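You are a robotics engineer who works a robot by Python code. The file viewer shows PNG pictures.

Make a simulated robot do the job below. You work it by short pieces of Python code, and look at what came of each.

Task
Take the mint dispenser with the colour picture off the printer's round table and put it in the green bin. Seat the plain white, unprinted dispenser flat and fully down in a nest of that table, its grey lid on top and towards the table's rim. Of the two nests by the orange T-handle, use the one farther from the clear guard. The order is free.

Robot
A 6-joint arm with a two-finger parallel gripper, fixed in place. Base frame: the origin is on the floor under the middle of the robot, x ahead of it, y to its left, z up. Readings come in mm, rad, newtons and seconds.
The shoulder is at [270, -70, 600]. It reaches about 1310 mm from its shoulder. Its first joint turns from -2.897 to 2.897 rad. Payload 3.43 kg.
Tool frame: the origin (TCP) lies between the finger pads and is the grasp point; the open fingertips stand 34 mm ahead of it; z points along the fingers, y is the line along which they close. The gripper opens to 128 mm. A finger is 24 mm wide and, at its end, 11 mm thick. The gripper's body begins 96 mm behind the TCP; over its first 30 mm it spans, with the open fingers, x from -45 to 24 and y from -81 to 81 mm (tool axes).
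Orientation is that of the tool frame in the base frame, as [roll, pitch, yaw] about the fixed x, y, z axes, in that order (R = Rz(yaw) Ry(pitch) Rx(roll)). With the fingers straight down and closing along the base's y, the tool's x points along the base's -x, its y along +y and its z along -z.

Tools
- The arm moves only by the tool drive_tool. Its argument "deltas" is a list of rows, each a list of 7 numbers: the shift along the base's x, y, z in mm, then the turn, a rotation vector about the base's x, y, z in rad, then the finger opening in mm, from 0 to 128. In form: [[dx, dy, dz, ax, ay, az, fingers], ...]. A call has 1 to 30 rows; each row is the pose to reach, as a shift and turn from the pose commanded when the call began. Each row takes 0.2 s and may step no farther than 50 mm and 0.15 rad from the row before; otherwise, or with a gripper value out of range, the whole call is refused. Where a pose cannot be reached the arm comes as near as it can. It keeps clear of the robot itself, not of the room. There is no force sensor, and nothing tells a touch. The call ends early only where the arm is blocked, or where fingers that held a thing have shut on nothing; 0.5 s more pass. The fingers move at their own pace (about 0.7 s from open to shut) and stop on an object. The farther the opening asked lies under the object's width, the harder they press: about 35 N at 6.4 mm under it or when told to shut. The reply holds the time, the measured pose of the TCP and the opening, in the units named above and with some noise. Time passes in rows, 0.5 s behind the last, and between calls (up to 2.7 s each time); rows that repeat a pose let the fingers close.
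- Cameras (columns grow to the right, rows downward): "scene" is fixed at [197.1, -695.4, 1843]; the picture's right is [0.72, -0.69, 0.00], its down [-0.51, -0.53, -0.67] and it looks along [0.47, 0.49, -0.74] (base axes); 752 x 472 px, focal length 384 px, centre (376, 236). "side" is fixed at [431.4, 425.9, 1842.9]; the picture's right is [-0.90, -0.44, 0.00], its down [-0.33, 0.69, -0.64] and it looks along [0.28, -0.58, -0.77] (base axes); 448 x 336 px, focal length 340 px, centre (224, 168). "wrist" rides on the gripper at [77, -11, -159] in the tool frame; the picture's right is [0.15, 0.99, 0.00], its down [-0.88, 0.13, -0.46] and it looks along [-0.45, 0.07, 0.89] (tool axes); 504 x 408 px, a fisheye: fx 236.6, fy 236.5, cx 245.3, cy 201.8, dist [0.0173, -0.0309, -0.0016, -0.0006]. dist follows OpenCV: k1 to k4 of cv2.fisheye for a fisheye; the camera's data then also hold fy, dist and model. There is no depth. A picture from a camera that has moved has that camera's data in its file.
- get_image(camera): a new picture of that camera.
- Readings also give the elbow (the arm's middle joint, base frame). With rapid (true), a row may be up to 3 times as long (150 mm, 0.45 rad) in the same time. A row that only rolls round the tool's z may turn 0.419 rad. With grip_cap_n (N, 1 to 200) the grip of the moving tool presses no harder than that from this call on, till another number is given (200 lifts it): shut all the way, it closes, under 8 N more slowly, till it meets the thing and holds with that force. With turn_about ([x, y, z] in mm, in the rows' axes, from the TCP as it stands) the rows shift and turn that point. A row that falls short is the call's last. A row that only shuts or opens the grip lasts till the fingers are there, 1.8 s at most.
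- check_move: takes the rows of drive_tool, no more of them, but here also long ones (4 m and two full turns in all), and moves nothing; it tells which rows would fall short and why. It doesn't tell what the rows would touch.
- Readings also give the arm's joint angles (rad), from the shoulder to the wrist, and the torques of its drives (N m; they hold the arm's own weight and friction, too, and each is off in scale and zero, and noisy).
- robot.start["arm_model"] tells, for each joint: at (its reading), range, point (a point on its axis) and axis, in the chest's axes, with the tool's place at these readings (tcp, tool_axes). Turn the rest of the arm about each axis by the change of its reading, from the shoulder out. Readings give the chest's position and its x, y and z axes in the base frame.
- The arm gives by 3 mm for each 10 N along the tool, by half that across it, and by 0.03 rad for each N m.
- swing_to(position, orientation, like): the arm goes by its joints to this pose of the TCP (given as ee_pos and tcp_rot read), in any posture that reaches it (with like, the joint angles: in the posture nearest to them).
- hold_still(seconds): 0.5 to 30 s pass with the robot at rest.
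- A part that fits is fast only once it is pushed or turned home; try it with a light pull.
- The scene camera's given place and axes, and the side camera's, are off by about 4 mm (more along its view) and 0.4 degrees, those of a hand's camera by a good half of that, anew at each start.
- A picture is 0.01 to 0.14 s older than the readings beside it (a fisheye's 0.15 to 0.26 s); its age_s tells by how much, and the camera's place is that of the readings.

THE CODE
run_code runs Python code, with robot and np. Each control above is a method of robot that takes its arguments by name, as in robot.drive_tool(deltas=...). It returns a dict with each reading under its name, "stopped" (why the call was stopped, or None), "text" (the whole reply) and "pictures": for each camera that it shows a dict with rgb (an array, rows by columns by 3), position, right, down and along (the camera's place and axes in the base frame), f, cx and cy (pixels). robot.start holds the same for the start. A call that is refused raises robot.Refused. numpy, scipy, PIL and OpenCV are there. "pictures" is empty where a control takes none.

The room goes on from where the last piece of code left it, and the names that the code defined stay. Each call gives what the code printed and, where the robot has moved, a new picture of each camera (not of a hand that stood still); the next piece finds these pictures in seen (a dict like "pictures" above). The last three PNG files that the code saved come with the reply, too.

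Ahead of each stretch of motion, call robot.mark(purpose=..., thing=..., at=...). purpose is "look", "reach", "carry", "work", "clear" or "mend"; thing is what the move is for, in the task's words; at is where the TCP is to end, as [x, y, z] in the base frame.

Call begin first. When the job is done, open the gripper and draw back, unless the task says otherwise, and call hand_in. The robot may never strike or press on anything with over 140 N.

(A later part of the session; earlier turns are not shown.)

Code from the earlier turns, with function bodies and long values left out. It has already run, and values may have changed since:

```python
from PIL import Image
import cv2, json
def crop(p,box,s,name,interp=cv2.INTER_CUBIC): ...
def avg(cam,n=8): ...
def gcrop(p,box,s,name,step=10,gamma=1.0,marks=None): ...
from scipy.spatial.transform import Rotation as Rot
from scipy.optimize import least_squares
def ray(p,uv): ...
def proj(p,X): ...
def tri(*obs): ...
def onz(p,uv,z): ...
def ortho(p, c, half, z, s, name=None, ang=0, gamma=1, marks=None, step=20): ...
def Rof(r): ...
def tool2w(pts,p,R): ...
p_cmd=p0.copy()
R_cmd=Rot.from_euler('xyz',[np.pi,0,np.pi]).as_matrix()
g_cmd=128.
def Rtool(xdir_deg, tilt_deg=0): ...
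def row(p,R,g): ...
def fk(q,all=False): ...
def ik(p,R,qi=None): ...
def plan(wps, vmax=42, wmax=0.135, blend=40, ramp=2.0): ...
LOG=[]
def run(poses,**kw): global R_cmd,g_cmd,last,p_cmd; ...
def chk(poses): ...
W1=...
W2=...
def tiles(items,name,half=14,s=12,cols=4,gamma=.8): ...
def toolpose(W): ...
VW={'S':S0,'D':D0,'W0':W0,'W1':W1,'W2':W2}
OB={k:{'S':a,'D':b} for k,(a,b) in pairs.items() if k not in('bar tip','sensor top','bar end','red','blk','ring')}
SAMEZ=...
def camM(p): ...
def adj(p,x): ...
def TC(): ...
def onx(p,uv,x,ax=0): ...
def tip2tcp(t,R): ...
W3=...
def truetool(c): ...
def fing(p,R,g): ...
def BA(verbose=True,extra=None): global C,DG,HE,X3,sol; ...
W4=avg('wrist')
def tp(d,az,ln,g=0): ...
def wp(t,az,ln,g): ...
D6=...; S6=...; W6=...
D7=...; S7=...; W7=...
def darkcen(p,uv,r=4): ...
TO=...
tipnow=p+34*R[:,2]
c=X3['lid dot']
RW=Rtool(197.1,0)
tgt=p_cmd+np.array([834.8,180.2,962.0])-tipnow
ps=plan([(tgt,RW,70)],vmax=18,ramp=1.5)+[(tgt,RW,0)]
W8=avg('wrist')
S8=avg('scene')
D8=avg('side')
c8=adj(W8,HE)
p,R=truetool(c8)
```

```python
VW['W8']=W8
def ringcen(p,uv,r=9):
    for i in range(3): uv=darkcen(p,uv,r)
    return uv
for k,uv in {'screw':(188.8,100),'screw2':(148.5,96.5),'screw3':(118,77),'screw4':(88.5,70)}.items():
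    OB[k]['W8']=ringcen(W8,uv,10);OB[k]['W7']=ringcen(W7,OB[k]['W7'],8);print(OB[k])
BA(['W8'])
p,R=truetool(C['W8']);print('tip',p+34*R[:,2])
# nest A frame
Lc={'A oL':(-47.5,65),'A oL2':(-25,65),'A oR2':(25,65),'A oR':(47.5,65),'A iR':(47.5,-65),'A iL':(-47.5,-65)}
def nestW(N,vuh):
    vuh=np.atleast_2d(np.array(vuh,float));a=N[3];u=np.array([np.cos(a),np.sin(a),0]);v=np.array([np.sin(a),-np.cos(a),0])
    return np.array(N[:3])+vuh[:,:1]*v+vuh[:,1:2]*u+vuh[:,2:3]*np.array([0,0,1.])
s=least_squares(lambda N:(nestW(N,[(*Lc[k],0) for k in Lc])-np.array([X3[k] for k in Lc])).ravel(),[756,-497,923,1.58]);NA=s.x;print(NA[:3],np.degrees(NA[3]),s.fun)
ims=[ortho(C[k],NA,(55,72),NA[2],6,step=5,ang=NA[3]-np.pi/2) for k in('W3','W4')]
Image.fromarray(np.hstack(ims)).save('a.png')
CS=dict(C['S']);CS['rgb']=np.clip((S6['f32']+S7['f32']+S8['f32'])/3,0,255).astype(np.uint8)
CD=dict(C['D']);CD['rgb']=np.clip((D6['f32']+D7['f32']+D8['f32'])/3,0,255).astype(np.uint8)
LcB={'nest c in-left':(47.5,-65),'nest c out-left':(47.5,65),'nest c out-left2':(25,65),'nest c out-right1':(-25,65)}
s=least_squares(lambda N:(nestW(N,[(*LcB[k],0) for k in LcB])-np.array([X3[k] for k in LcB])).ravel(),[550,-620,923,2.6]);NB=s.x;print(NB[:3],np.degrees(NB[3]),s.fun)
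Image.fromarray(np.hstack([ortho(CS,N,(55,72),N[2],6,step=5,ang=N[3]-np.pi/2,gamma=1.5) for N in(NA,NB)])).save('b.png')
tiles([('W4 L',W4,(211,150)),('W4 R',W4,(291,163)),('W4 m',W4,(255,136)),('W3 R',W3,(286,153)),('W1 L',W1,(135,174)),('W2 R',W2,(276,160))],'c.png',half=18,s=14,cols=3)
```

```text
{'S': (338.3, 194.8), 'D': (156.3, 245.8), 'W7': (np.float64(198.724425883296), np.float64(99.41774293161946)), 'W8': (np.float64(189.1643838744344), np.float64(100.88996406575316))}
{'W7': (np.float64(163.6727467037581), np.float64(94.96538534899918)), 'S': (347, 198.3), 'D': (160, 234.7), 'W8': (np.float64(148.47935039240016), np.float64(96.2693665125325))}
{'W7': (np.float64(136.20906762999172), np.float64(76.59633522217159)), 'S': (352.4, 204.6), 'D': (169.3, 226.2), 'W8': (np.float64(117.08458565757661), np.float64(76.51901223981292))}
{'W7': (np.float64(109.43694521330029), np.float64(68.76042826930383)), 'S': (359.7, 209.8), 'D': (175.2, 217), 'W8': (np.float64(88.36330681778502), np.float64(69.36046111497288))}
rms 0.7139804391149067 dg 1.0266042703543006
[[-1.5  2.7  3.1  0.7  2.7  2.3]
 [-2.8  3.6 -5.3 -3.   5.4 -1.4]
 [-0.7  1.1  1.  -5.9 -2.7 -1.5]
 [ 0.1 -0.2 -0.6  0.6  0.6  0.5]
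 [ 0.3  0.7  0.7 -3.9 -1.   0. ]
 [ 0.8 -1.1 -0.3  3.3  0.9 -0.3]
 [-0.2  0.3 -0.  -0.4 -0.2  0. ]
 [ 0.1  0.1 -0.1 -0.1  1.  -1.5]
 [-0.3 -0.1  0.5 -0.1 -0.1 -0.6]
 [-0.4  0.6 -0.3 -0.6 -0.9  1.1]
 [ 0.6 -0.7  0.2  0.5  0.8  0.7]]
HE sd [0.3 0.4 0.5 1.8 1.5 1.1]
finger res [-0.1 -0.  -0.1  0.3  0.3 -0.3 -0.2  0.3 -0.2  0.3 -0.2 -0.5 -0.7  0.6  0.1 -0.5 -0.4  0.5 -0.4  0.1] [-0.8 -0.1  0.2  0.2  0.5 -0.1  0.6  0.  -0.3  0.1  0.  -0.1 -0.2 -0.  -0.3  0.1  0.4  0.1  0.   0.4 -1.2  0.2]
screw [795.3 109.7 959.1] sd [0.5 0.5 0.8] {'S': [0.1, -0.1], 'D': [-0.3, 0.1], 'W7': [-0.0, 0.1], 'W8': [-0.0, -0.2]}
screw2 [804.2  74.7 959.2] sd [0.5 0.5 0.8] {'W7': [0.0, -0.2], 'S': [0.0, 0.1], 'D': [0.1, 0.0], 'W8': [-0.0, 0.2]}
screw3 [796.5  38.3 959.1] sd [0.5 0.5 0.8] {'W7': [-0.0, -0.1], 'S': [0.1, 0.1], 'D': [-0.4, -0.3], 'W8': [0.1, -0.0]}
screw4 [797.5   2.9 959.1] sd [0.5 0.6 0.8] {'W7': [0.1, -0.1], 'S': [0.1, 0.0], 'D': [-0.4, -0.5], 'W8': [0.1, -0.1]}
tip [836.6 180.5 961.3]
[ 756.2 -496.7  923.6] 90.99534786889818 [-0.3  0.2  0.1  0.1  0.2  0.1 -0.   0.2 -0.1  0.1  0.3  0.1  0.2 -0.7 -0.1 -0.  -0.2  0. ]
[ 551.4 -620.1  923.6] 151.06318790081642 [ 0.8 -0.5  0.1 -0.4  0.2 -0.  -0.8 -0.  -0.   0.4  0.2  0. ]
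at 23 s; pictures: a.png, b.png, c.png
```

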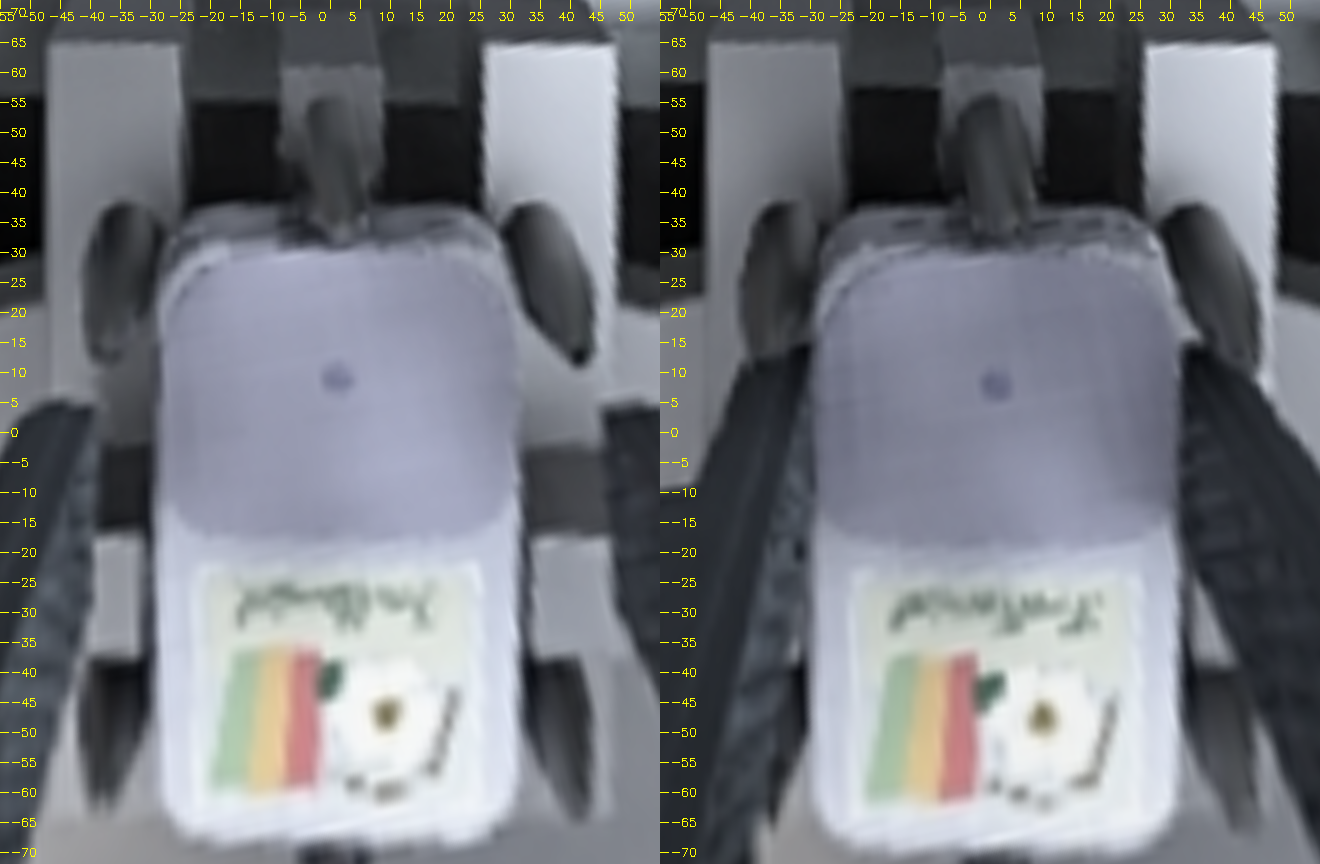

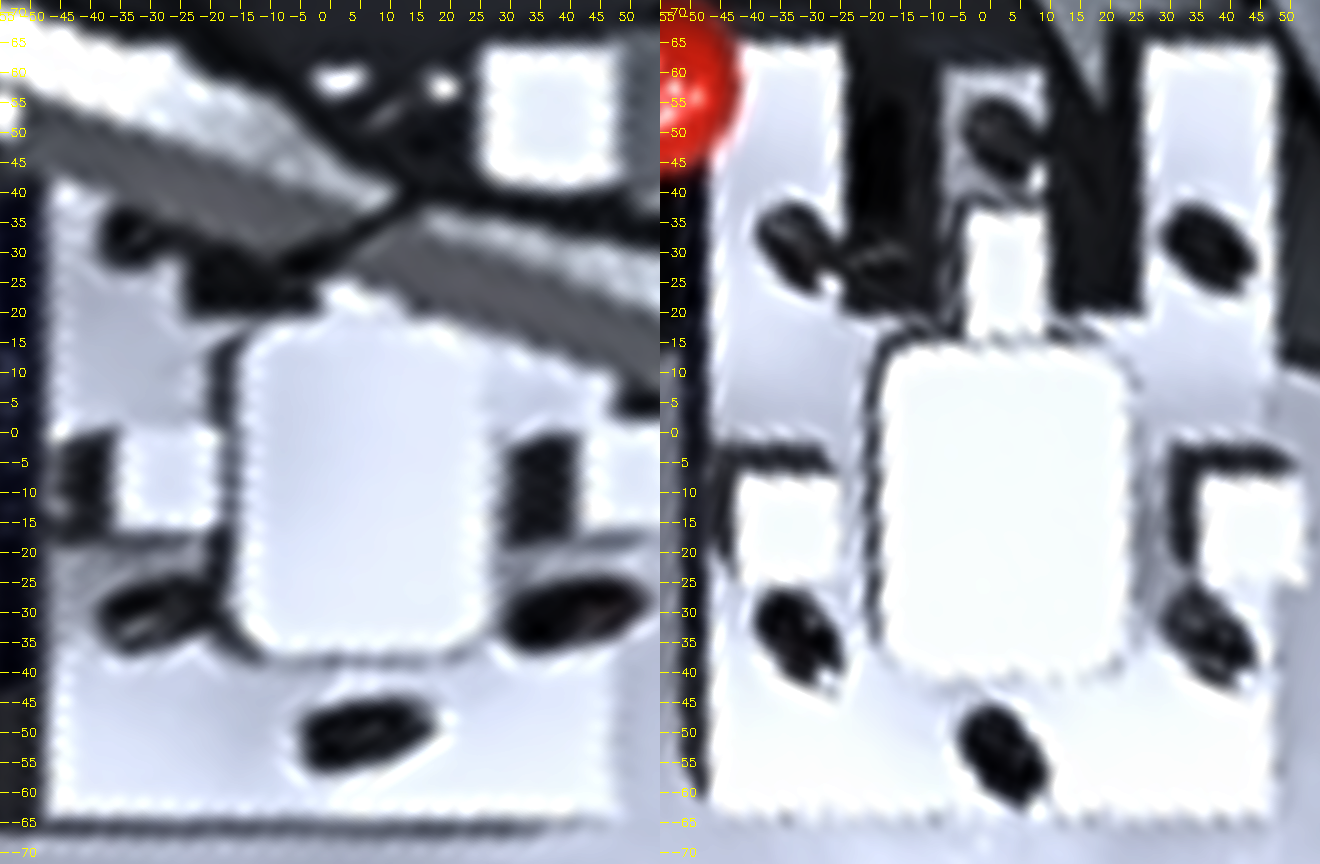

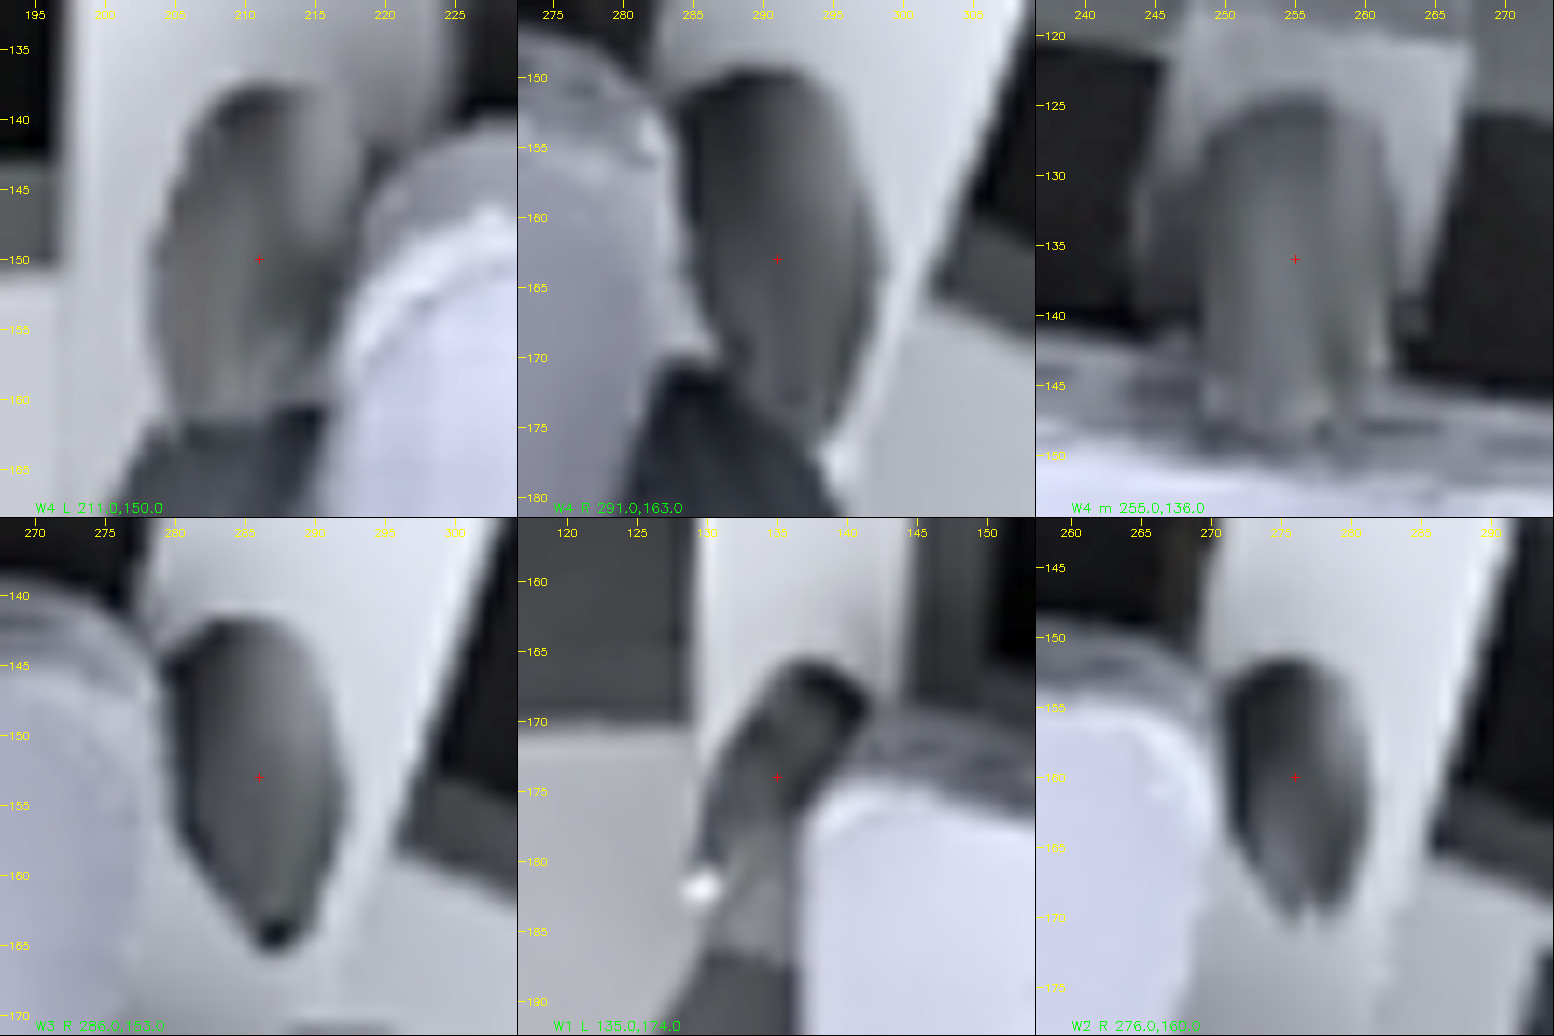

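```python
tip8=p+34*R[:,2];a8=np.arctan2(-R[1,0],-R[0,0])
print(X3['lid dot'])
dot8=darkcen(W8,(245,194.6),5);print(dot8)
for z in(X3['lid dot'][2],):
    d=onz(C['W8'],dot8,z);print('dot',d,'in tool',R.T@(d-p))
for z in(X3['lid dot'][2]-.5,X3['lid dot'][2]-2):
    us=np.arange(-70,40,.1)
    for v in(-8,0,8):
        pts=np.array([[tip8[0]+u*np.cos(a8)-v*np.sin(a8),tip8[1]+u*np.sin(a8)+v*np.cos(a8),z] for u in us]);uv=proj(C['W8'],pts).astype(np.float32)
        g=cv2.remap(W8['f32'].mean(2),uv[None,:,0],uv[None,:,1],cv2.INTER_CUBIC)[0]
        from scipy.ndimage import gaussian_filter1d
        dg=gaussian_filter1d(g,4,order=1);e1,e2=us[dg[:200].argmax()],us[900+dg[900:].argmin()];print(round(z,1),v,round(e1,1),round(e2,1),round((e1+e2)/2,2))
# where the dot of the printed one was in its nest
for k in('W2','W3','W4'):
    uv=darkcen(VW[k],{'W2':(243.8,168.3),'W3':(247.2,161),'W4':(248.5,171)}[k],5)
    d=onz(C[k],uv,X3['daisy'][2]+.3)-NA[:3];print(k,d@[np.sin(NA[3]),-np.cos(NA[3]),0],d@[np.cos(NA[3]),np.sin(NA[3]),0],d[2])
```

```text
[847.8 184.3 973.1]
(np.float64(245.21038261396478), np.float64(194.6082690308857))
dot [846.6 184.3 973.1] in tool [-10.6   0.8  22.2]
972.6 -8 -59.4 29.1 -15.15
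972.6 0 -59.6 29.3 -15.15
972.6 8 -60.0 29.2 -15.4
971.1 -8 -59.3 30.0 -14.65
971.1 0 -59.4 30.2 -14.6
971.1 8 -59.9 30.0 -14.95
W2 -0.31170818905352643 24.280132126480115 22.34269067084267
W3 -0.1467452638884438 24.692434740599783 22.34269067084267
W4 -0.6581797600441228 24.798170583214294 22.34269067084267
at 23 s; pictures: none, as the robot has not moved
```

```python
print('fence post',onz(C['S'],(320,272),0))
off=np.array([-1.5,1.4,2.6])
tB=nestW(NB,(0,14.3,10.7))[0];print(tB)
t0=p_cmd+34*R_cmd[:,2]+off
wps=[wp(t0+[0,0,35],196,0,0),wp((812,140,1045),175,0,0),wp((730,-85,1075),113,0,0),wp((648,-310,1082),51,0,0),wp((565,-540,1082),-12,0,0)]
ps=plan(wps,wmax=.147,blend=30,ramp=1.8)
for w in ps: print(w[0]+34*w[1][:,2],round(ik(w[0],w[1])[5],2),end=' ')
if chk(ps) and len(ps)<=30:
    robot.mark(purpose='carry',thing='plain white dispenser',at=[float(tB[0]),float(tB[1]),float(tB[2]+34)])
    run(ps)
    r9=last;W9=avg('wrist');S9=avg('scene');D9=avg('side')
    c9=adj(W9,HE)
    outl=[(-47.5,-65,0),(-47.5,65,0),(-25,65,0),(-25,20,0),(25,20,0),(25,65,0),(47.5,65,0),(47.5,-65,0)]
    gcrop(W9,(0,0,504,408),3,'a.png',step=20,gamma=.9,marks=list(proj(c9,nestW(NB,outl))))
```

```text
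fence post [920.3 532.1   0. ]
[ 538.9 -613.2  934.3]
[838.3 178.5 970.2] 1.68 [835.  173.2 996.8] 1.74 [ 826.2  159.  1017.6] 1.78 [ 816.4  142.4 1035.5] 1.81 [ 806.   117.9 1045.1] 1.83 [ 795.1   88.2 1049.1] 1.83 [ 784.3   58.4 1053.1] 1.83 [ 773.4   28.7 1057.1] 1.84 [ 762.6   -1.1 1061. ] 1.84 [ 751.7  -30.8 1065. ] 1.85 [ 740.9  -60.6 1069. ] 1.86 [ 730.1  -90.4 1072.1] 1.86 [ 719.2 -120.1 1073.4] 1.87 [ 708.4 -149.9 1074.4] 1.87 [ 697.5 -179.6 1075.3] 1.87 [ 686.7 -209.4 1076.2] 1.87 [ 675.8 -239.1 1077.2] 1.87 [ 665.  -268.9 1078.1] 1.88 [ 654.1 -298.7 1079. ] 1.88 [ 643.3 -328.5 1079.4] 1.88 [ 632.5 -358.5 1079.4] 1.88 [ 621.7 -388.4 1079.4] 1.88 [ 610.9 -418.3 1079.4] 1.88 [ 600.1 -448.3 1079.4] 1.88 [ 589.3 -478.2 1079.4] 1.89 [ 578.5 -508.1 1079.4] 1.89 [ 569.5 -533.1 1079.4] 1.9 [ 566.5 -541.4 1079.4] 1.9 28 would fall short: row 24, 25, 26, 27, 28 (row 24: joint 6 at its end (1 is at the shoulder); short by 8.0 mm and 1.204 rad; another posture of the arm reaches the last pose)
at 23 s; pictures: scene, wrist, side
```

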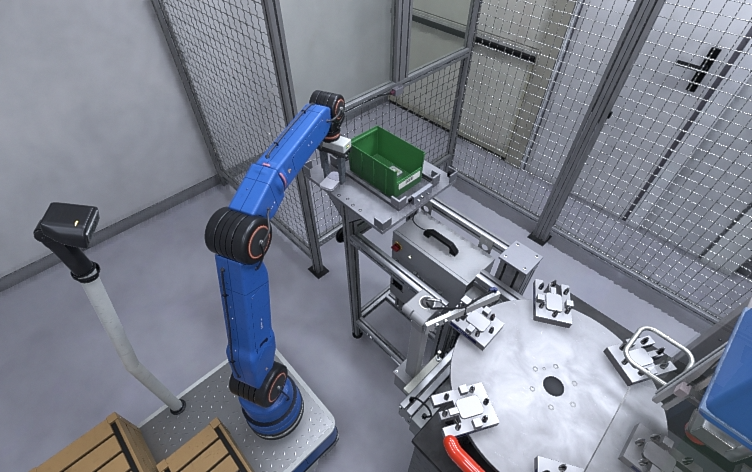

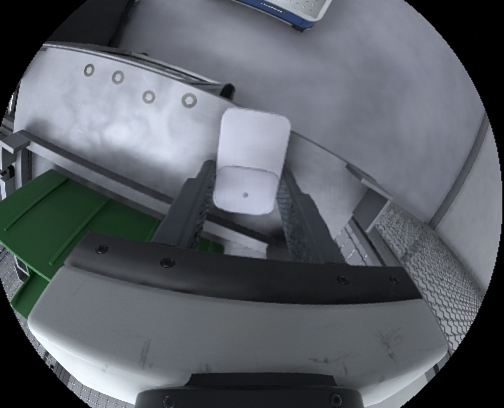

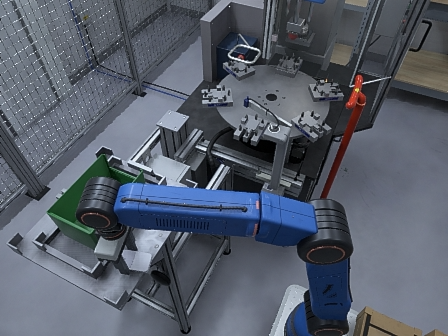

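```python
def rows(poses):
    out=[];prev=np.zeros(3)
    for w in poses:
        r=row(*w);v=np.array(r[3:6]);n=np.linalg.norm(v)
        if n>1e-6:
            v2=v*(1-2*np.pi/n)
            if np.linalg.norm(v2-prev)<np.linalg.norm(v-prev): v=v2
        r[3:6]=map(float,v);prev=v;out.append(r)
    return out
def run(poses,**kw):
    global p_cmd,R_cmd,g_cmd,last
    assert len(poses)<=30
    last=robot.drive_tool(deltas=rows(poses),**kw)
    p_cmd,R_cmd,g_cmd=np.array(poses[-1][0],float),poses[-1][1],poses[-1][2]
    LOG.append((p_cmd,R_cmd,{k:v for k,v in last.items() if k!='pictures'}))
    print(last['text']);print('cmd',p_cmd,'err',np.array(last['ee_pos'])-p_cmd,'rot err mrad',Rot.from_matrix(Rof(last)@R_cmd.T).as_rotvec()*1000)
    if last['stopped']: print('STOPPED',last['stopped'])
    return last
def chk(poses):
    t=robot.check_move(deltas=rows(poses))['text'];print(len(poses),t);return 'fall short: row' not in t
if chk(ps) and len(ps)<=30:
    robot.mark(purpose='carry',thing='plain white dispenser',at=[float(tB[0]),float(tB[1]),float(tB[2]+34)])
    run(ps)
    r9=last;W9=avg('wrist');S9=avg('scene');D9=avg('side')
    c9=adj(W9,HE)
    outl=[(-47.5,-65,0),(-47.5,65,0),(-25,65,0),(-25,20,0),(25,20,0),(25,65,0),(47.5,65,0),(47.5,-65,0)]
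    gcrop(W9,(0,0,504,408),3,'a.png',step=20,gamma=.9,marks=list(proj(c9,nestW(NB,outl))))
```

```text
28 every row is in reach
time_s: 29.3
ee_pos: [564.2, -540.7, 1117.0]
tcp_rot: [3.141, 0.0, -0.212]
gripper_width: 53.3
joint angles: [1.012, 0.11, 0.0, 1.117, 0.0, 1.913, 2.34]
joint torques: [-0.23, -32.08, 1.36, -14.85, -0.28, 0.17, -0.22]
elbow: [327.8, -161.5, 1162.7]
joints allow a turn about the tool's z of: [0.524, -5.236]
chest position: [271.0, -1.8, 598.1]
chest axes: [[1.0, 0.0, -0.0014], [0.0, 1.0, 0.0019], [0.0014, -0.0019, 1.0]]
cmd [ 566.5 -541.4 1113.4] err [-2.3  0.7  3.6] rot err mrad [-0.6  0.1 -2.6]
at 29 s; pictures: scene, wrist, side, a.png
```

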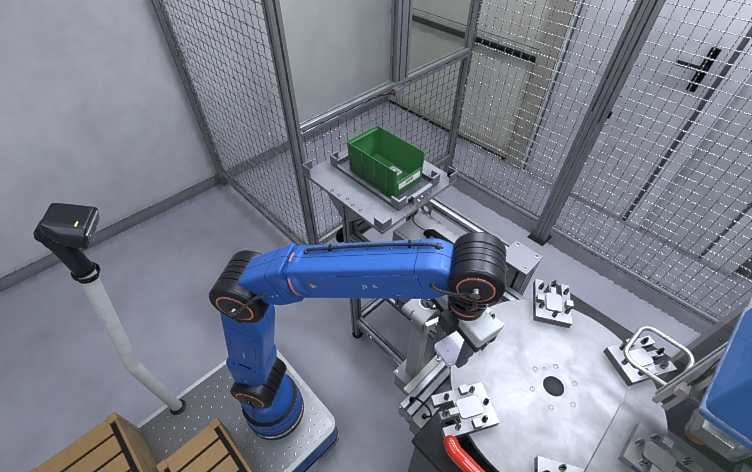

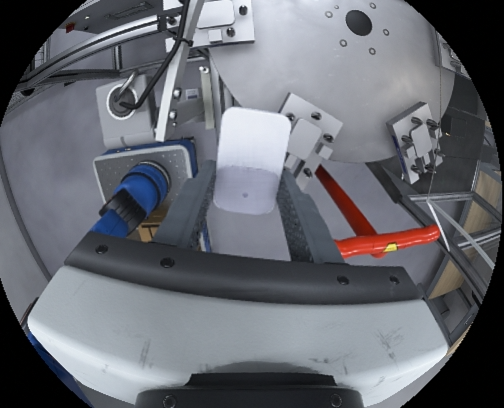

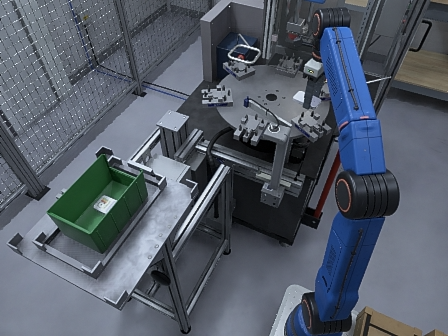

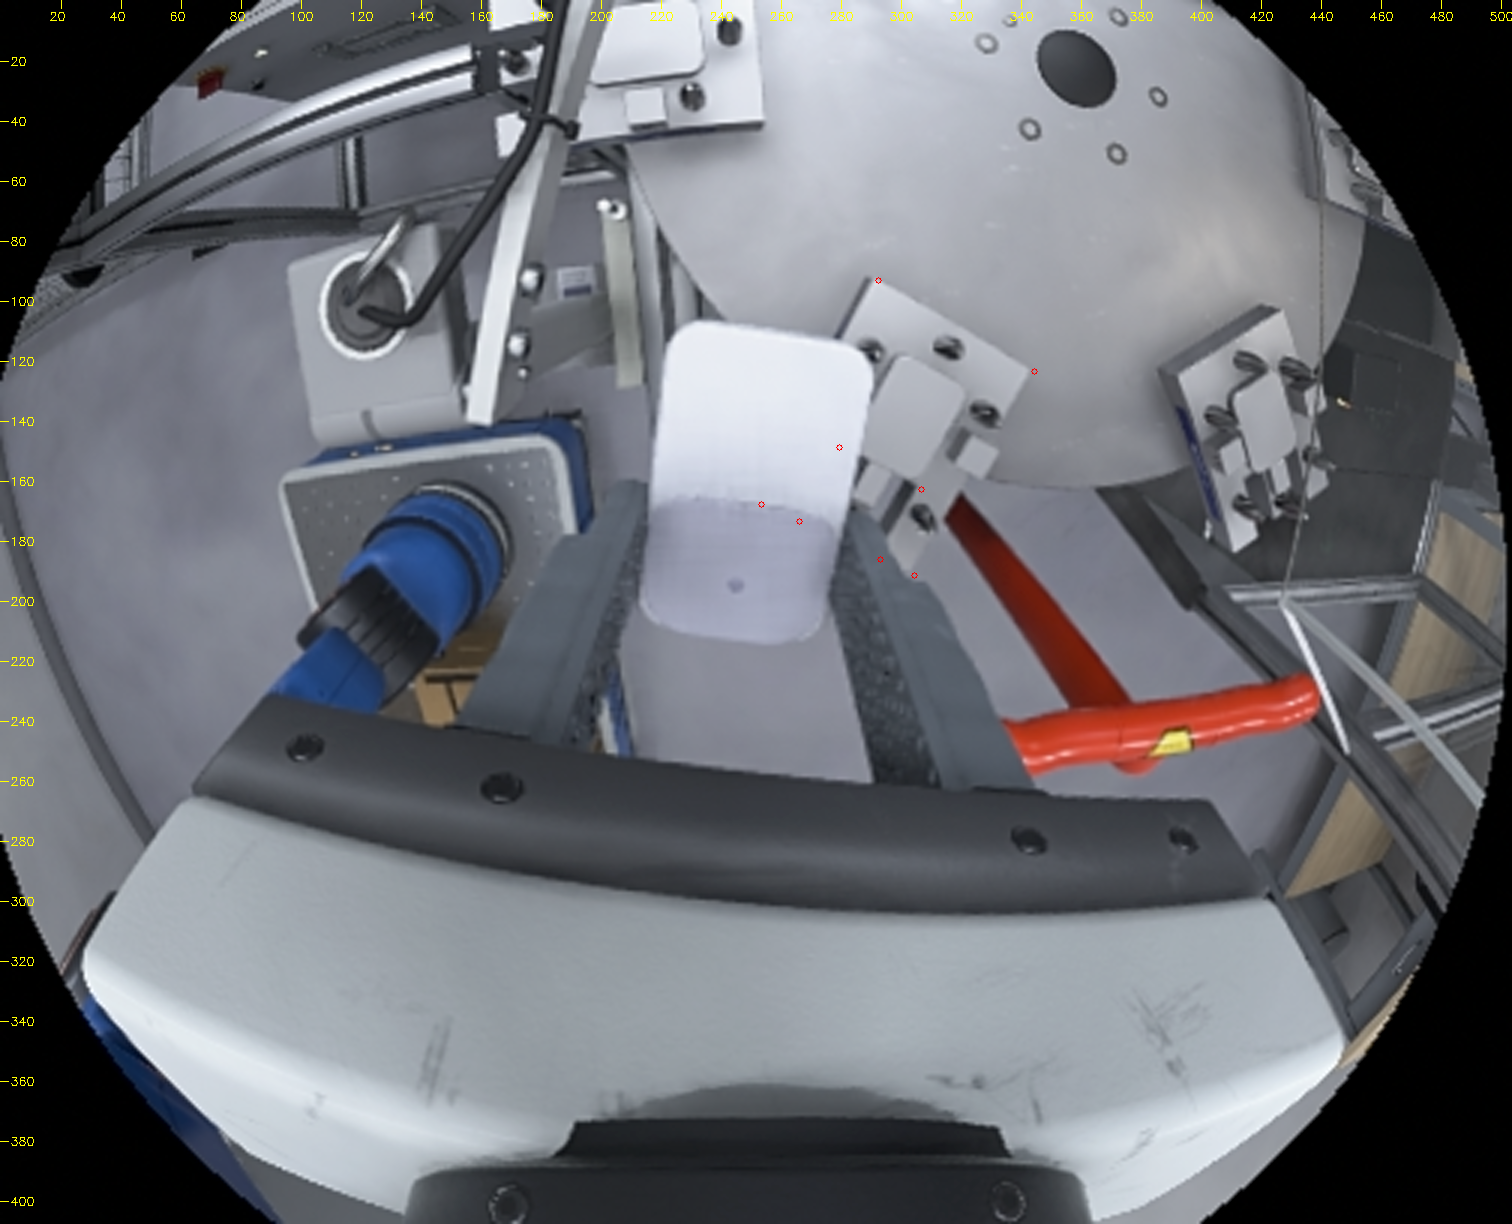

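```python
print('dot',darkcen(W9,(245,194.6),5),dot8)
print('T',[onz(c9,uv,1040) for uv in[(338,240),(345,257),(390,232),(436,231)]])
tiles([('B in1',W9,(291.3,92.5)),('B in2',W9,(343,123.3)),('A iL',W9,(254.2,39.5)),('hole',W9,(358.4,22.3)),('ring',W9,(121.7,102)),('A oL',W9,(166,52)),('blk',W9,(325.5,152.2)),('bar',W9,(155,140.5))],'a.png')
ps=plan([wp(tB+[0,0,100],-29,0,0),wp(tB+[0,0,32],-29,0,0)],blend=35,vmax=38)
for w in ps: print(w[0]+34*w[1][:,2],end=' ')
if chk(ps):
    run(ps)
    r10=last;W10=avg('wrist');S10=avg('scene');D10=avg('side')
    c10=adj(W10,HE)
    gcrop(W10,(160,70,340,240),7,'b.png',step=5,marks=list(proj(c10,nestW(NB,outl))))
    gcrop(S10,(410,330,520,460),9,'c.png',step=5)
```

```text
dot (np.float64(244.71424985320172), np.float64(194.9188388148026)) (np.float64(245.21038261396478), np.float64(194.6082690308857))
T [array([ 454.4, -652.5, 1040. ]), array([ 422.8, -668.5, 1040. ]), array([ 458.3, -733.6, 1040. ]), array([ 447. , -835.6, 1040. ])]
[ 564.2 -547.8 1075.2] [ 557.4 -567.  1062.7] [ 548.4 -592.1 1045.8] [ 542.4 -608.9 1024. ] [ 540.4 -614.6  995.5] [ 540.4 -614.6  971.6] [ 540.4 -614.6  963.7] 7 every row is in reach
time_s: 31.2
ee_pos: [540.4, -614.6, 1000.4]
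tcp_rot: [-3.141, 0.003, -0.505]
gripper_width: 53.3
joint angles: [1.108, 0.14, 0.0, 1.33, 0.0, 1.67, 2.539]
joint torques: [-1.13, -35.05, 1.97, -17.31, -0.07, 0.01, -0.42]
elbow: [325.1, -180.5, 1162.9]
joints allow a turn about the tool's z of: [0.349, -5.411]
chest position: [271.0, -2.0, 598.1]
chest axes: [[1.0, -0.0001, -0.0014], [0.0001, 1.0, 0.0021], [0.0014, -0.0021, 1.0]]
cmd [ 540.4 -614.6  997.7] err [0.  0.  2.7] rot err mrad [2.  2.3 1.1]
at 31 s; pictures: scene, wrist, side, a.png, b.png, c.png
```

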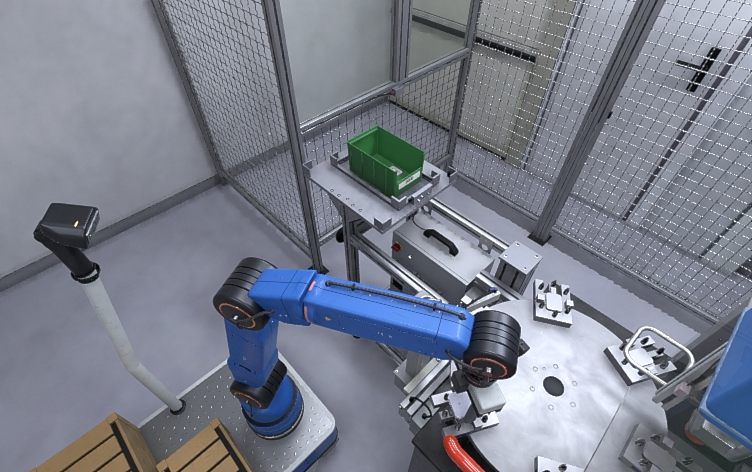

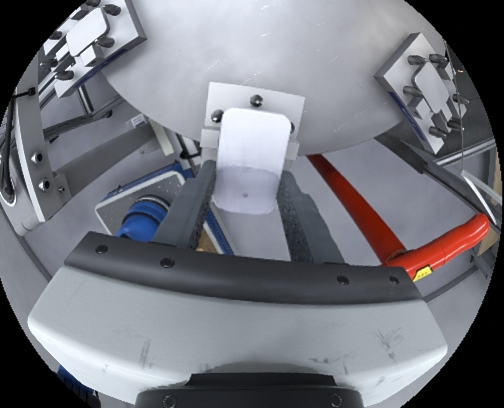

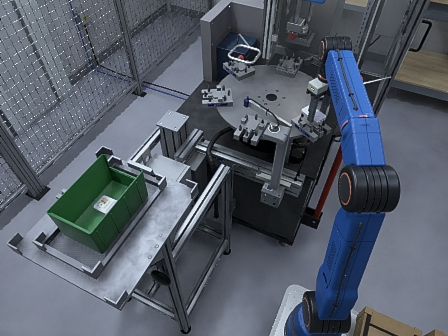

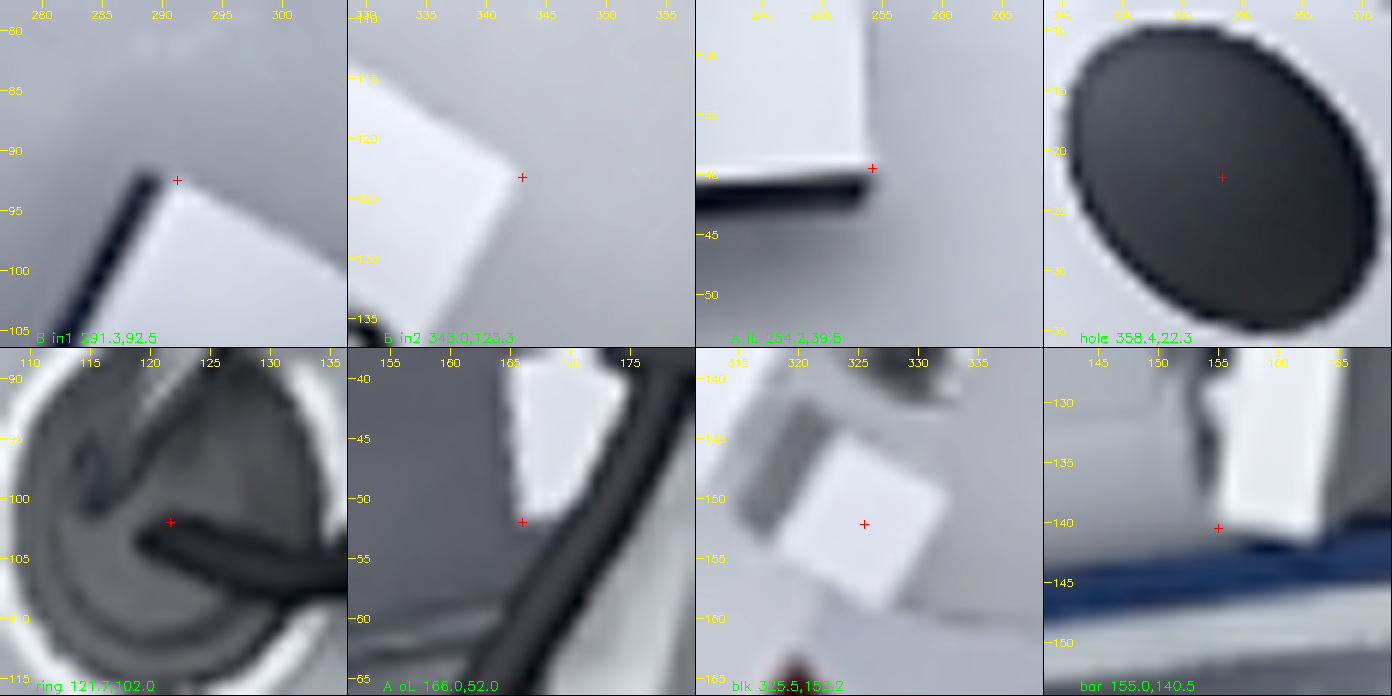

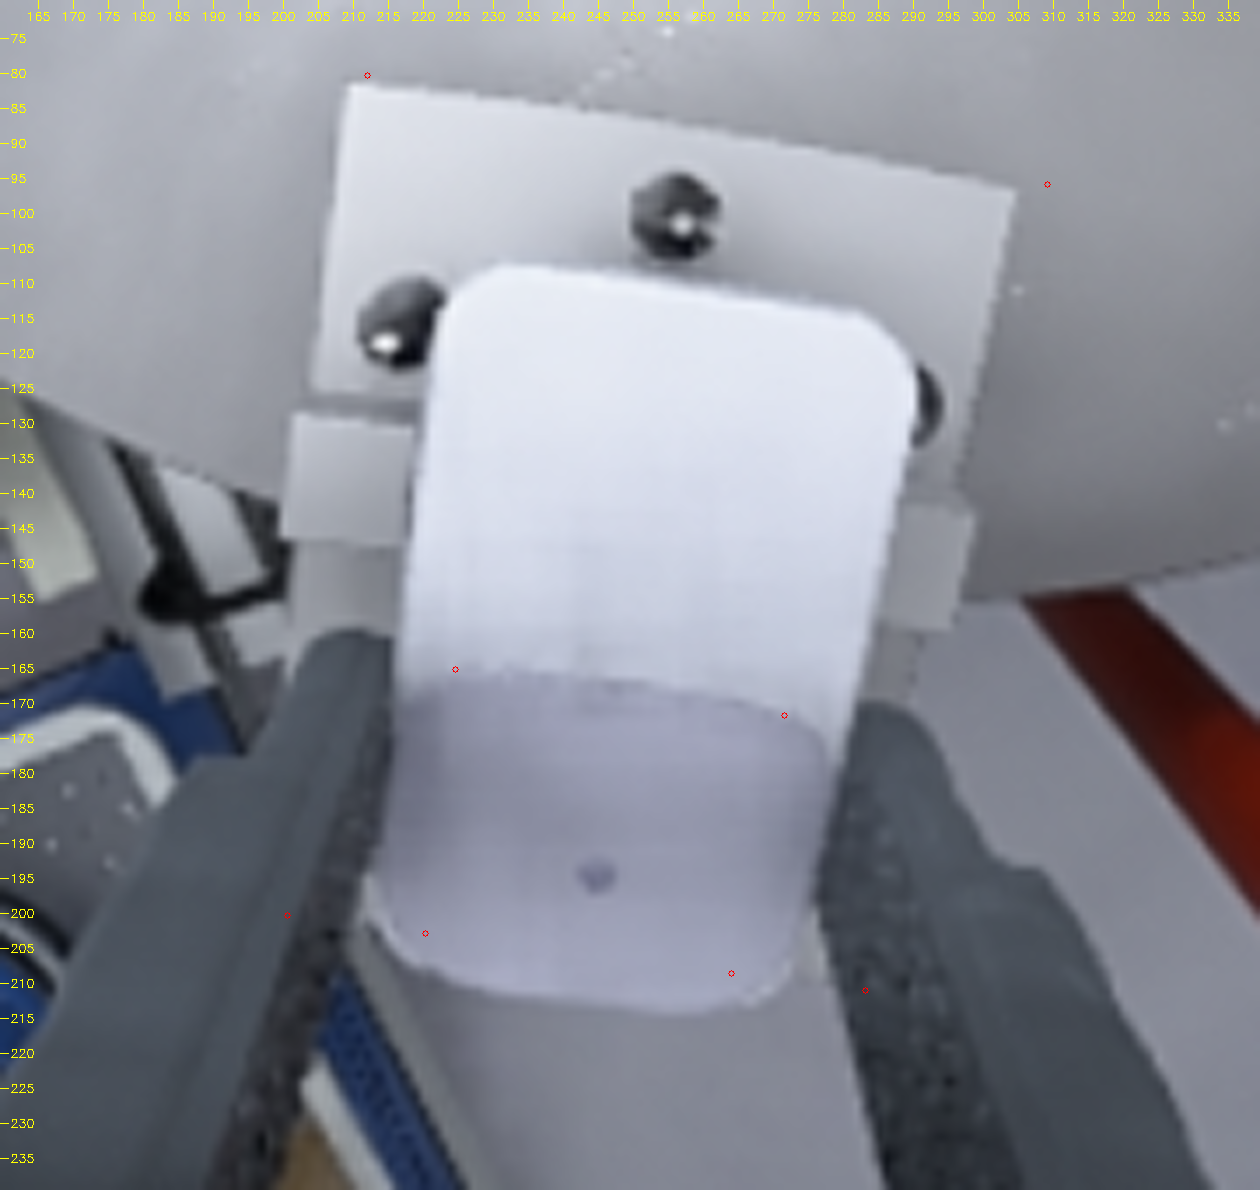

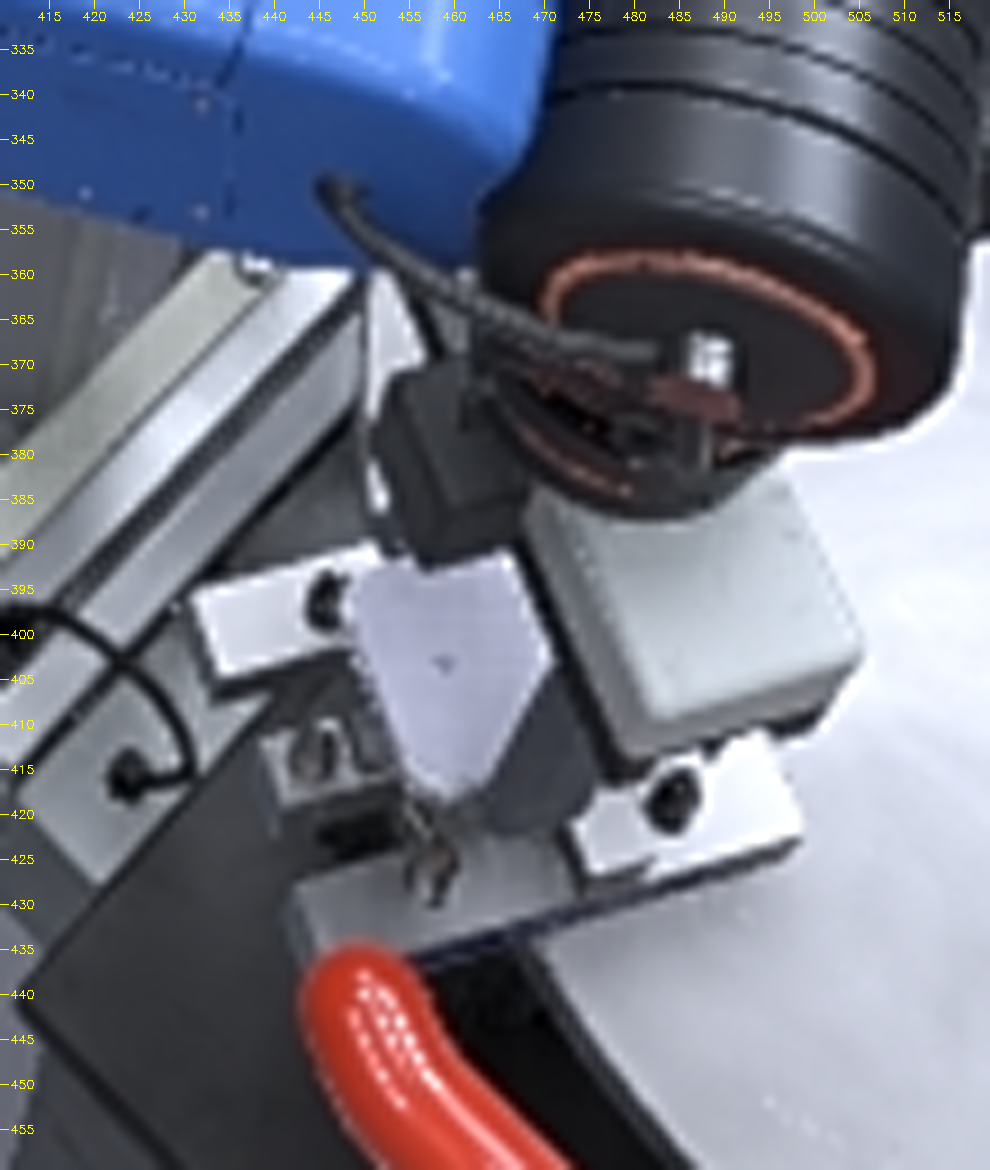

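```python
VW['W9']=W9;VW['W10']=W10
OB['nest c in-left'].update({'W9':(290.8,92.4),'W10':(208.9,81.4)})
OB['B iR']={'W9':(342.7,123.1),'W10':(304.9,96.7),'S':(499.2,422)}
OB['A iL']['W9']=(254.1,39.6);OB['A oL']['W9']=(165.7,52);OB['hole']['W9']=(358.4,22.3);OB['ring']['W9']=(121.7,102);OB['barend']['W9']=(155,140.5)
OB['block right']['W9']=(325.3,151.9)
OB['Bb1']={'W9':(332.7,149.5),'W10':(299.2,142.7)};OB['Bb2']={'W9':(327,159.7),'W10':(295,160),'S':(475.7,427.3)}
OB['Bb3']={'W10':(201.2,128),'S':(465.3,383.2)};OB['Bb4']={'W10':(199.3,146.3),'S':(457.8,385.5)}
SAMEZ[0].append('B iR');SAMEZ[3]+=['Bb1','Bb2','Bb3','Bb4','block right']
TO+=[('W10','S',(-10.7,.4,22.2),darkcen(S10,(458.7,403.2),3))]
BA(['W9','W10'])
p,R=truetool(C['W10']);tip10=p+34*R[:,2];print('tip',tip10,Rot.from_matrix(R@R_cmd.T).as_rotvec()*1000)
LcB['B iR']=(-47.5,-65)
s=least_squares(lambda N:(nestW(N,[(*LcB[k],0) for k in LcB])-np.array([X3[k] for k in LcB])).ravel(),NB);NB=s.x;print(NB[:3],np.degrees(NB[3]),s.fun)
def nestL(N,X):
    d=np.array(X)-N[:3];a=N[3];return np.stack([d@[np.sin(a),-np.cos(a),0],d@[np.cos(a),np.sin(a),0],d@[0,0,1]],-1)
print('tip in nest',nestL(NB,tip10),'az',np.degrees(np.arctan2(-R[1,0],-R[0,0])))
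Image.fromarray(np.hstack([ortho(C['W10'],NB,(55,72),z,7,step=5,ang=NB[3]-np.pi/2) for z in(NB[2],tip10[2]+10.3)])).save('a.png')
```

```text
rms 0.7586309736634077 dg 1.0379565201705057
[[-2.4  4.3  6.5  2.2  3.6  1.2]
 [-2.6  4.4 -3.8 -2.5  5.  -1.3]
 [-0.6  0.6  1.  -8.2 -2.5 -1.1]
 [ 0.3 -0.1 -0.7  0.8  0.9  0.2]
 [ 0.4  0.4  0.6 -2.7 -0.6  0. ]
 [ 1.  -1.2 -0.6  5.3  1.5 -0.2]
 [ 0.1 -0.1 -0.3  0.3  0.1  0.2]
 [ 0.   0.2 -0.1 -0.   0.4 -1.7]
 [ 0.1 -0.5  0.3  0.4  0.2 -0.5]
 [-0.7  0.5 -0.3 -0.5 -1.2  0.9]
 [ 0.4 -0.6  0.1  0.5  0.6  0.5]
 [ 0.4 -0.1  1.1 -1.5  0.3  0.9]
 [ 1.4  0.6 -0.9 -0.7  1.6 -0.1]]
HE sd [0.3 0.4 0.5 1.6 1.4 1. ]
finger res [-0.2  0.  -0.2  0.3  0.3 -0.4 -0.3  0.3 -0.4  0.3 -0.3 -0.5 -0.7  0.6 -0.  -0.5 -0.5  0.4 -0.5  0.1] [-0.6  0.1  0.2  0.2  0.6  0.   0.7  0.1 -0.4  0.1  0.1  0.1 -0.2  0.  -0.3  0.1  0.4  0.  -0.   0.3 -1.2  0.1 -0.6 -0. ]
hole [ 759.8 -733.6  900.7] sd [0.8 0.8 1.3] {'S': [-0.0, 0.0], 'D': [-0.0, -0.0], 'W9': [0.0, -0.0]}
nest c in-left [ 630.5 -608.3  924.1] sd [0.5 0.5 0.7] {'S': [-0.0, -0.0], 'D': [0.3, -0.0], 'W9': [0.1, 0.0], 'W10': [-0.1, -0.1]}
block right [ 542.7 -656.8  941.8] sd [0.6 0.6 0.6] {'S': [0.3, -0.1], 'D': [0.0, -0.0], 'W9': [-0.1, 0.2]}
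A oL [ 708.4 -431.8  924.2] sd [0.3 0.4 0.6] {'W1': [-0.0, 0.1], 'W2': [-0.2, 0.0], 'D': [-0.3, -0.1], 'W3': [0.1, -0.2], 'W4': [0.1, 0.1], 'W9': [-0.0, 0.3]}
A iL [ 710.7 -560.4  924.3] sd [0.4 0.5 0.6] {'W2': [0.2, -0.2], 'S': [-0.0, -0.4], 'W9': [0.3, 0.4]}
ring [ 644.  -410.3 1034.9] sd [0.4 0.4 0.6] {'S': [0.1, 0.1], 'D': [0.1, 0.2], 'W1': [0.3, -0.5], 'W2': [-0.1, 0.4], 'W9': [-0.3, -0.0]}
barend [ 596.1 -445.  1038.3] sd [0.4 0.4 0.6] {'S': [0.1, -0.0], 'W1': [-0.2, -0.1], 'W2': [-0.2, -0.0], 'W9': [0.2, -0.3]}
B iR [ 584.6 -690.4  924.2] sd [0.5 0.6 0.7] {'W9': [0.1, -0.1], 'W10': [-0.1, 0.1], 'S': [0.1, 0.0]}
Bb1 [ 546.5 -668.5  941.9] sd [0.6 0.6 0.7] {'W9': [-0.1, 0.0], 'W10': [0.0, -0.0]}
Bb2 [ 531.  -660.1  941.9] sd [0.6 0.6 0.7] {'W9': [-0.2, -0.3], 'W10': [0.4, 0.1], 'S': [-0.4, -0.3]}
Bb3 [ 591.8 -587.4  942. ] sd [0.5 0.5 0.7] {'W10': [-0.1, -0.0], 'S': [0.0, 0.3]}
Bb4 [ 576.1 -578.5  941.8] sd [0.5 0.5 0.7] {'W10': [-0.0, 0.1], 'S': [0.3, -0.1]}
tip [ 539.4 -612.2  966.9] [ 0.1  1.3 -0.9]
[ 551.7 -618.6  924.2] 150.95887512670294 [ 1.1 -0.4  0.  -0.7  0.7 -0.  -1.1  0.5 -0.  -0.1  0.6  0.   0.8 -1.4 -0. ]
tip in nest [-0.3 13.8 42.7] az 150.9490410377677
at 31 s; pictures: a.png
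```

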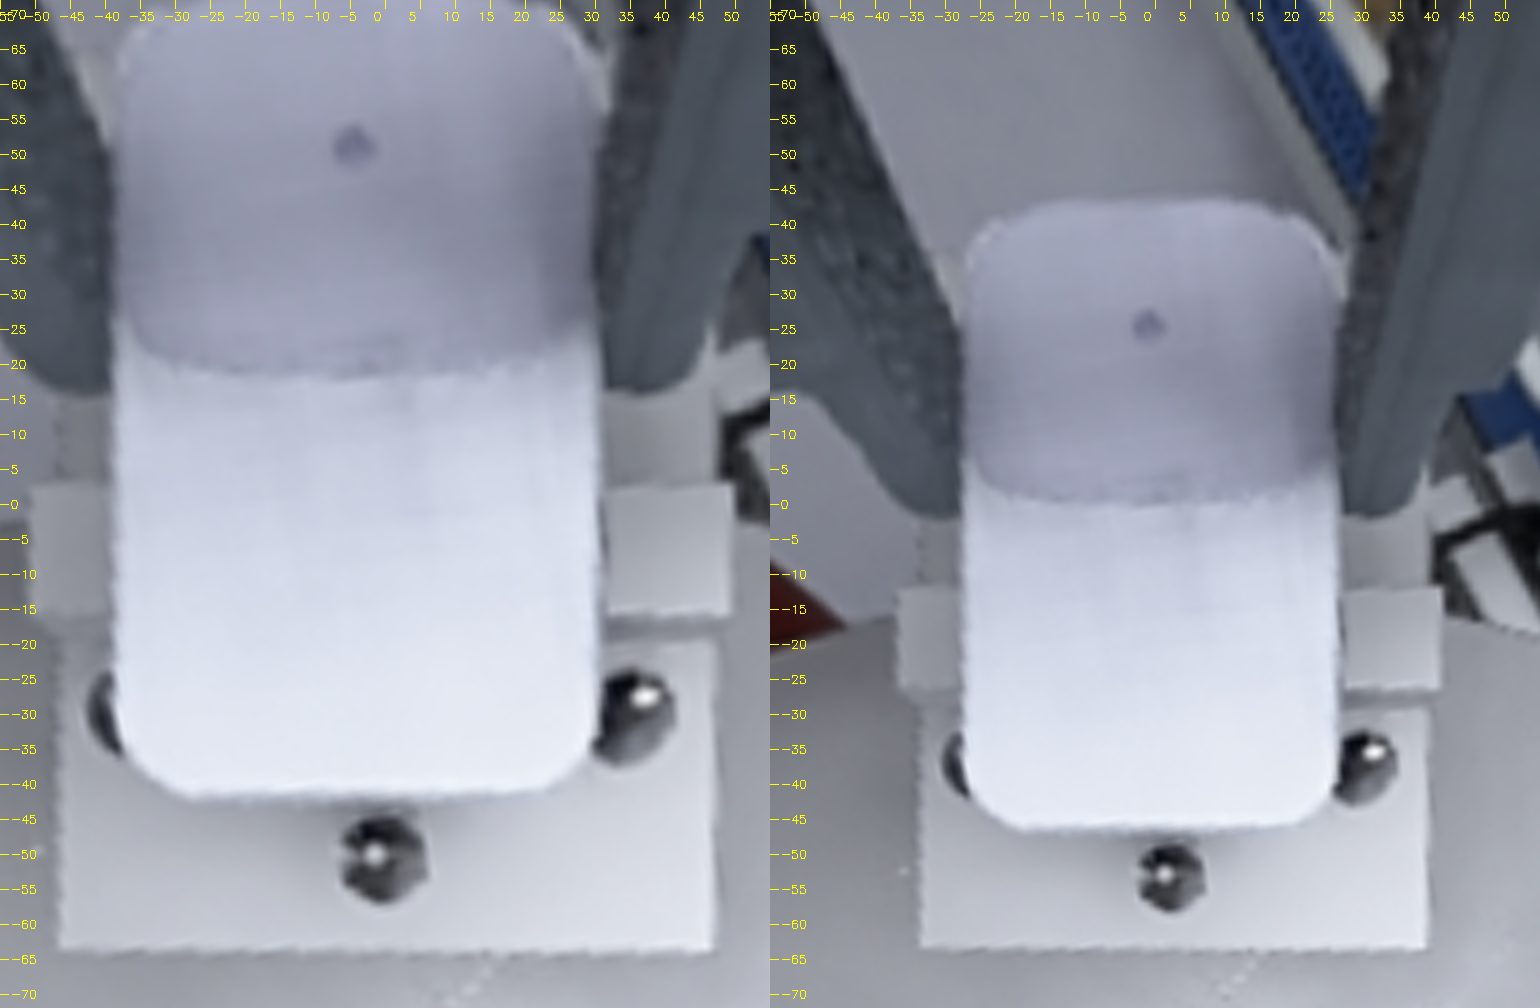

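```python
d=nestW(NB,(0.5,0.6,-14))[0]-NB[:3]
run([(p_cmd+d*[.7,.7,.3],R_cmd,0),(p_cmd+d*[1,1,.75],R_cmd,0),(p_cmd+d,R_cmd,0)],grip_cap_n=15)
r11=last;W11=avg('wrist');S11=avg('scene')
def align(W,ref='W10'):
    # locate the hand camera against the nest by matching the plate's visible edges with the reference picture
    c0=adj(W,HE+sol.x[18+6*[k for k in VW if k[0]=='W'].index(ref):][:6])
    def edges(c,W):
        g=W['f32'].mean(2);t=np.arange(-5,5,.05);o=[]
        def scan(a,n,sg):
            uv=proj(c,nestW(NB,np.array(a)+t[:,None]*np.array(n))).astype(np.float32)
            pr=cv2.remap(g,uv[None,:,0],uv[None,:,1],cv2.INTER_CUBIC)[0];return gaussian_filter1d(pr,10,order=1)*sg
        for us,f,n in [(np.arange(-40,-20),lambda s:(s,-63.7,0),(0,1,0)),(np.arange(20,40),lambda s:(s,-63.7,0),(0,1,0))]:
            o.append(t[np.mean([scan(f(s),n,1) for s in us],0).argmax()])
        o.append(t[np.mean([scan((-46.7,s,0),(1,0,0),1) for s in np.arange(-60,-42)],0).argmax()])
        o.append(t[np.mean([scan((47,s,0),(1,0,0),-1) for s in np.arange(-60,-42)],0).argmax()])
        return np.array(o)
    e0=edges(C[ref],VW[ref]);e=edges(c0,W);print('edge offsets',e-e0)
    c0['position']=c0['position']-(nestW(NB,((e-e0)[2:].mean(),(e-e0)[:2].mean(),0))[0]-NB[:3])
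    return c0
c11=align(W11);p,R=truetool(c11);tip11=p+34*R[:,2];print('tip in nest',nestL(NB,tip11),np.degrees(np.arctan2(-R[1,0],-R[0,0])),darkcen(W11,(245,194.6),5))
Image.fromarray(np.hstack([ortho(c11,NB,(55,72),z,7,step=5,ang=NB[3]-np.pi/2) for z in(NB[2],tip11[2]+10.3)])).save('a.png')
gcrop(S11,(420,370,510,450),12,'c.png',step=5)
```

```text
time_s: 32.2
ee_pos: [539.8, -612.8, 986.5]
tcp_rot: [-3.139, 0.004, -0.505]
gripper_width: 53.4
joint angles: [1.11, 0.134, 0.0, 1.367, 0.0, 1.642, 2.538]
joint torques: [-0.47, -35.67, 1.11, -17.17, -0.2, 0.05, -0.29]
elbow: [322.8, -178.5, 1159.4]
joints allow a turn about the tool's z of: [0.349, -5.411]
chest position: [271.0, -1.9, 598.1]
chest axes: [[1.0, 0.0, -0.0014], [0.0, 1.0, 0.0021], [0.0014, -0.0021, 1.0]]
cmd [ 540.1 -613.9  983.7] err [-0.3  1.1  2.8] rot err mrad [4.2 2.2 1.1]
edge offsets [ 0.8  0.8 -2.  -1.2]
tip in nest [ 0.3 14.9 29.1] 150.9836652955166 (np.float64(244.88191614403416), np.float64(194.87089661986622))
at 32 s; pictures: scene, wrist, side, a.png, c.png
```

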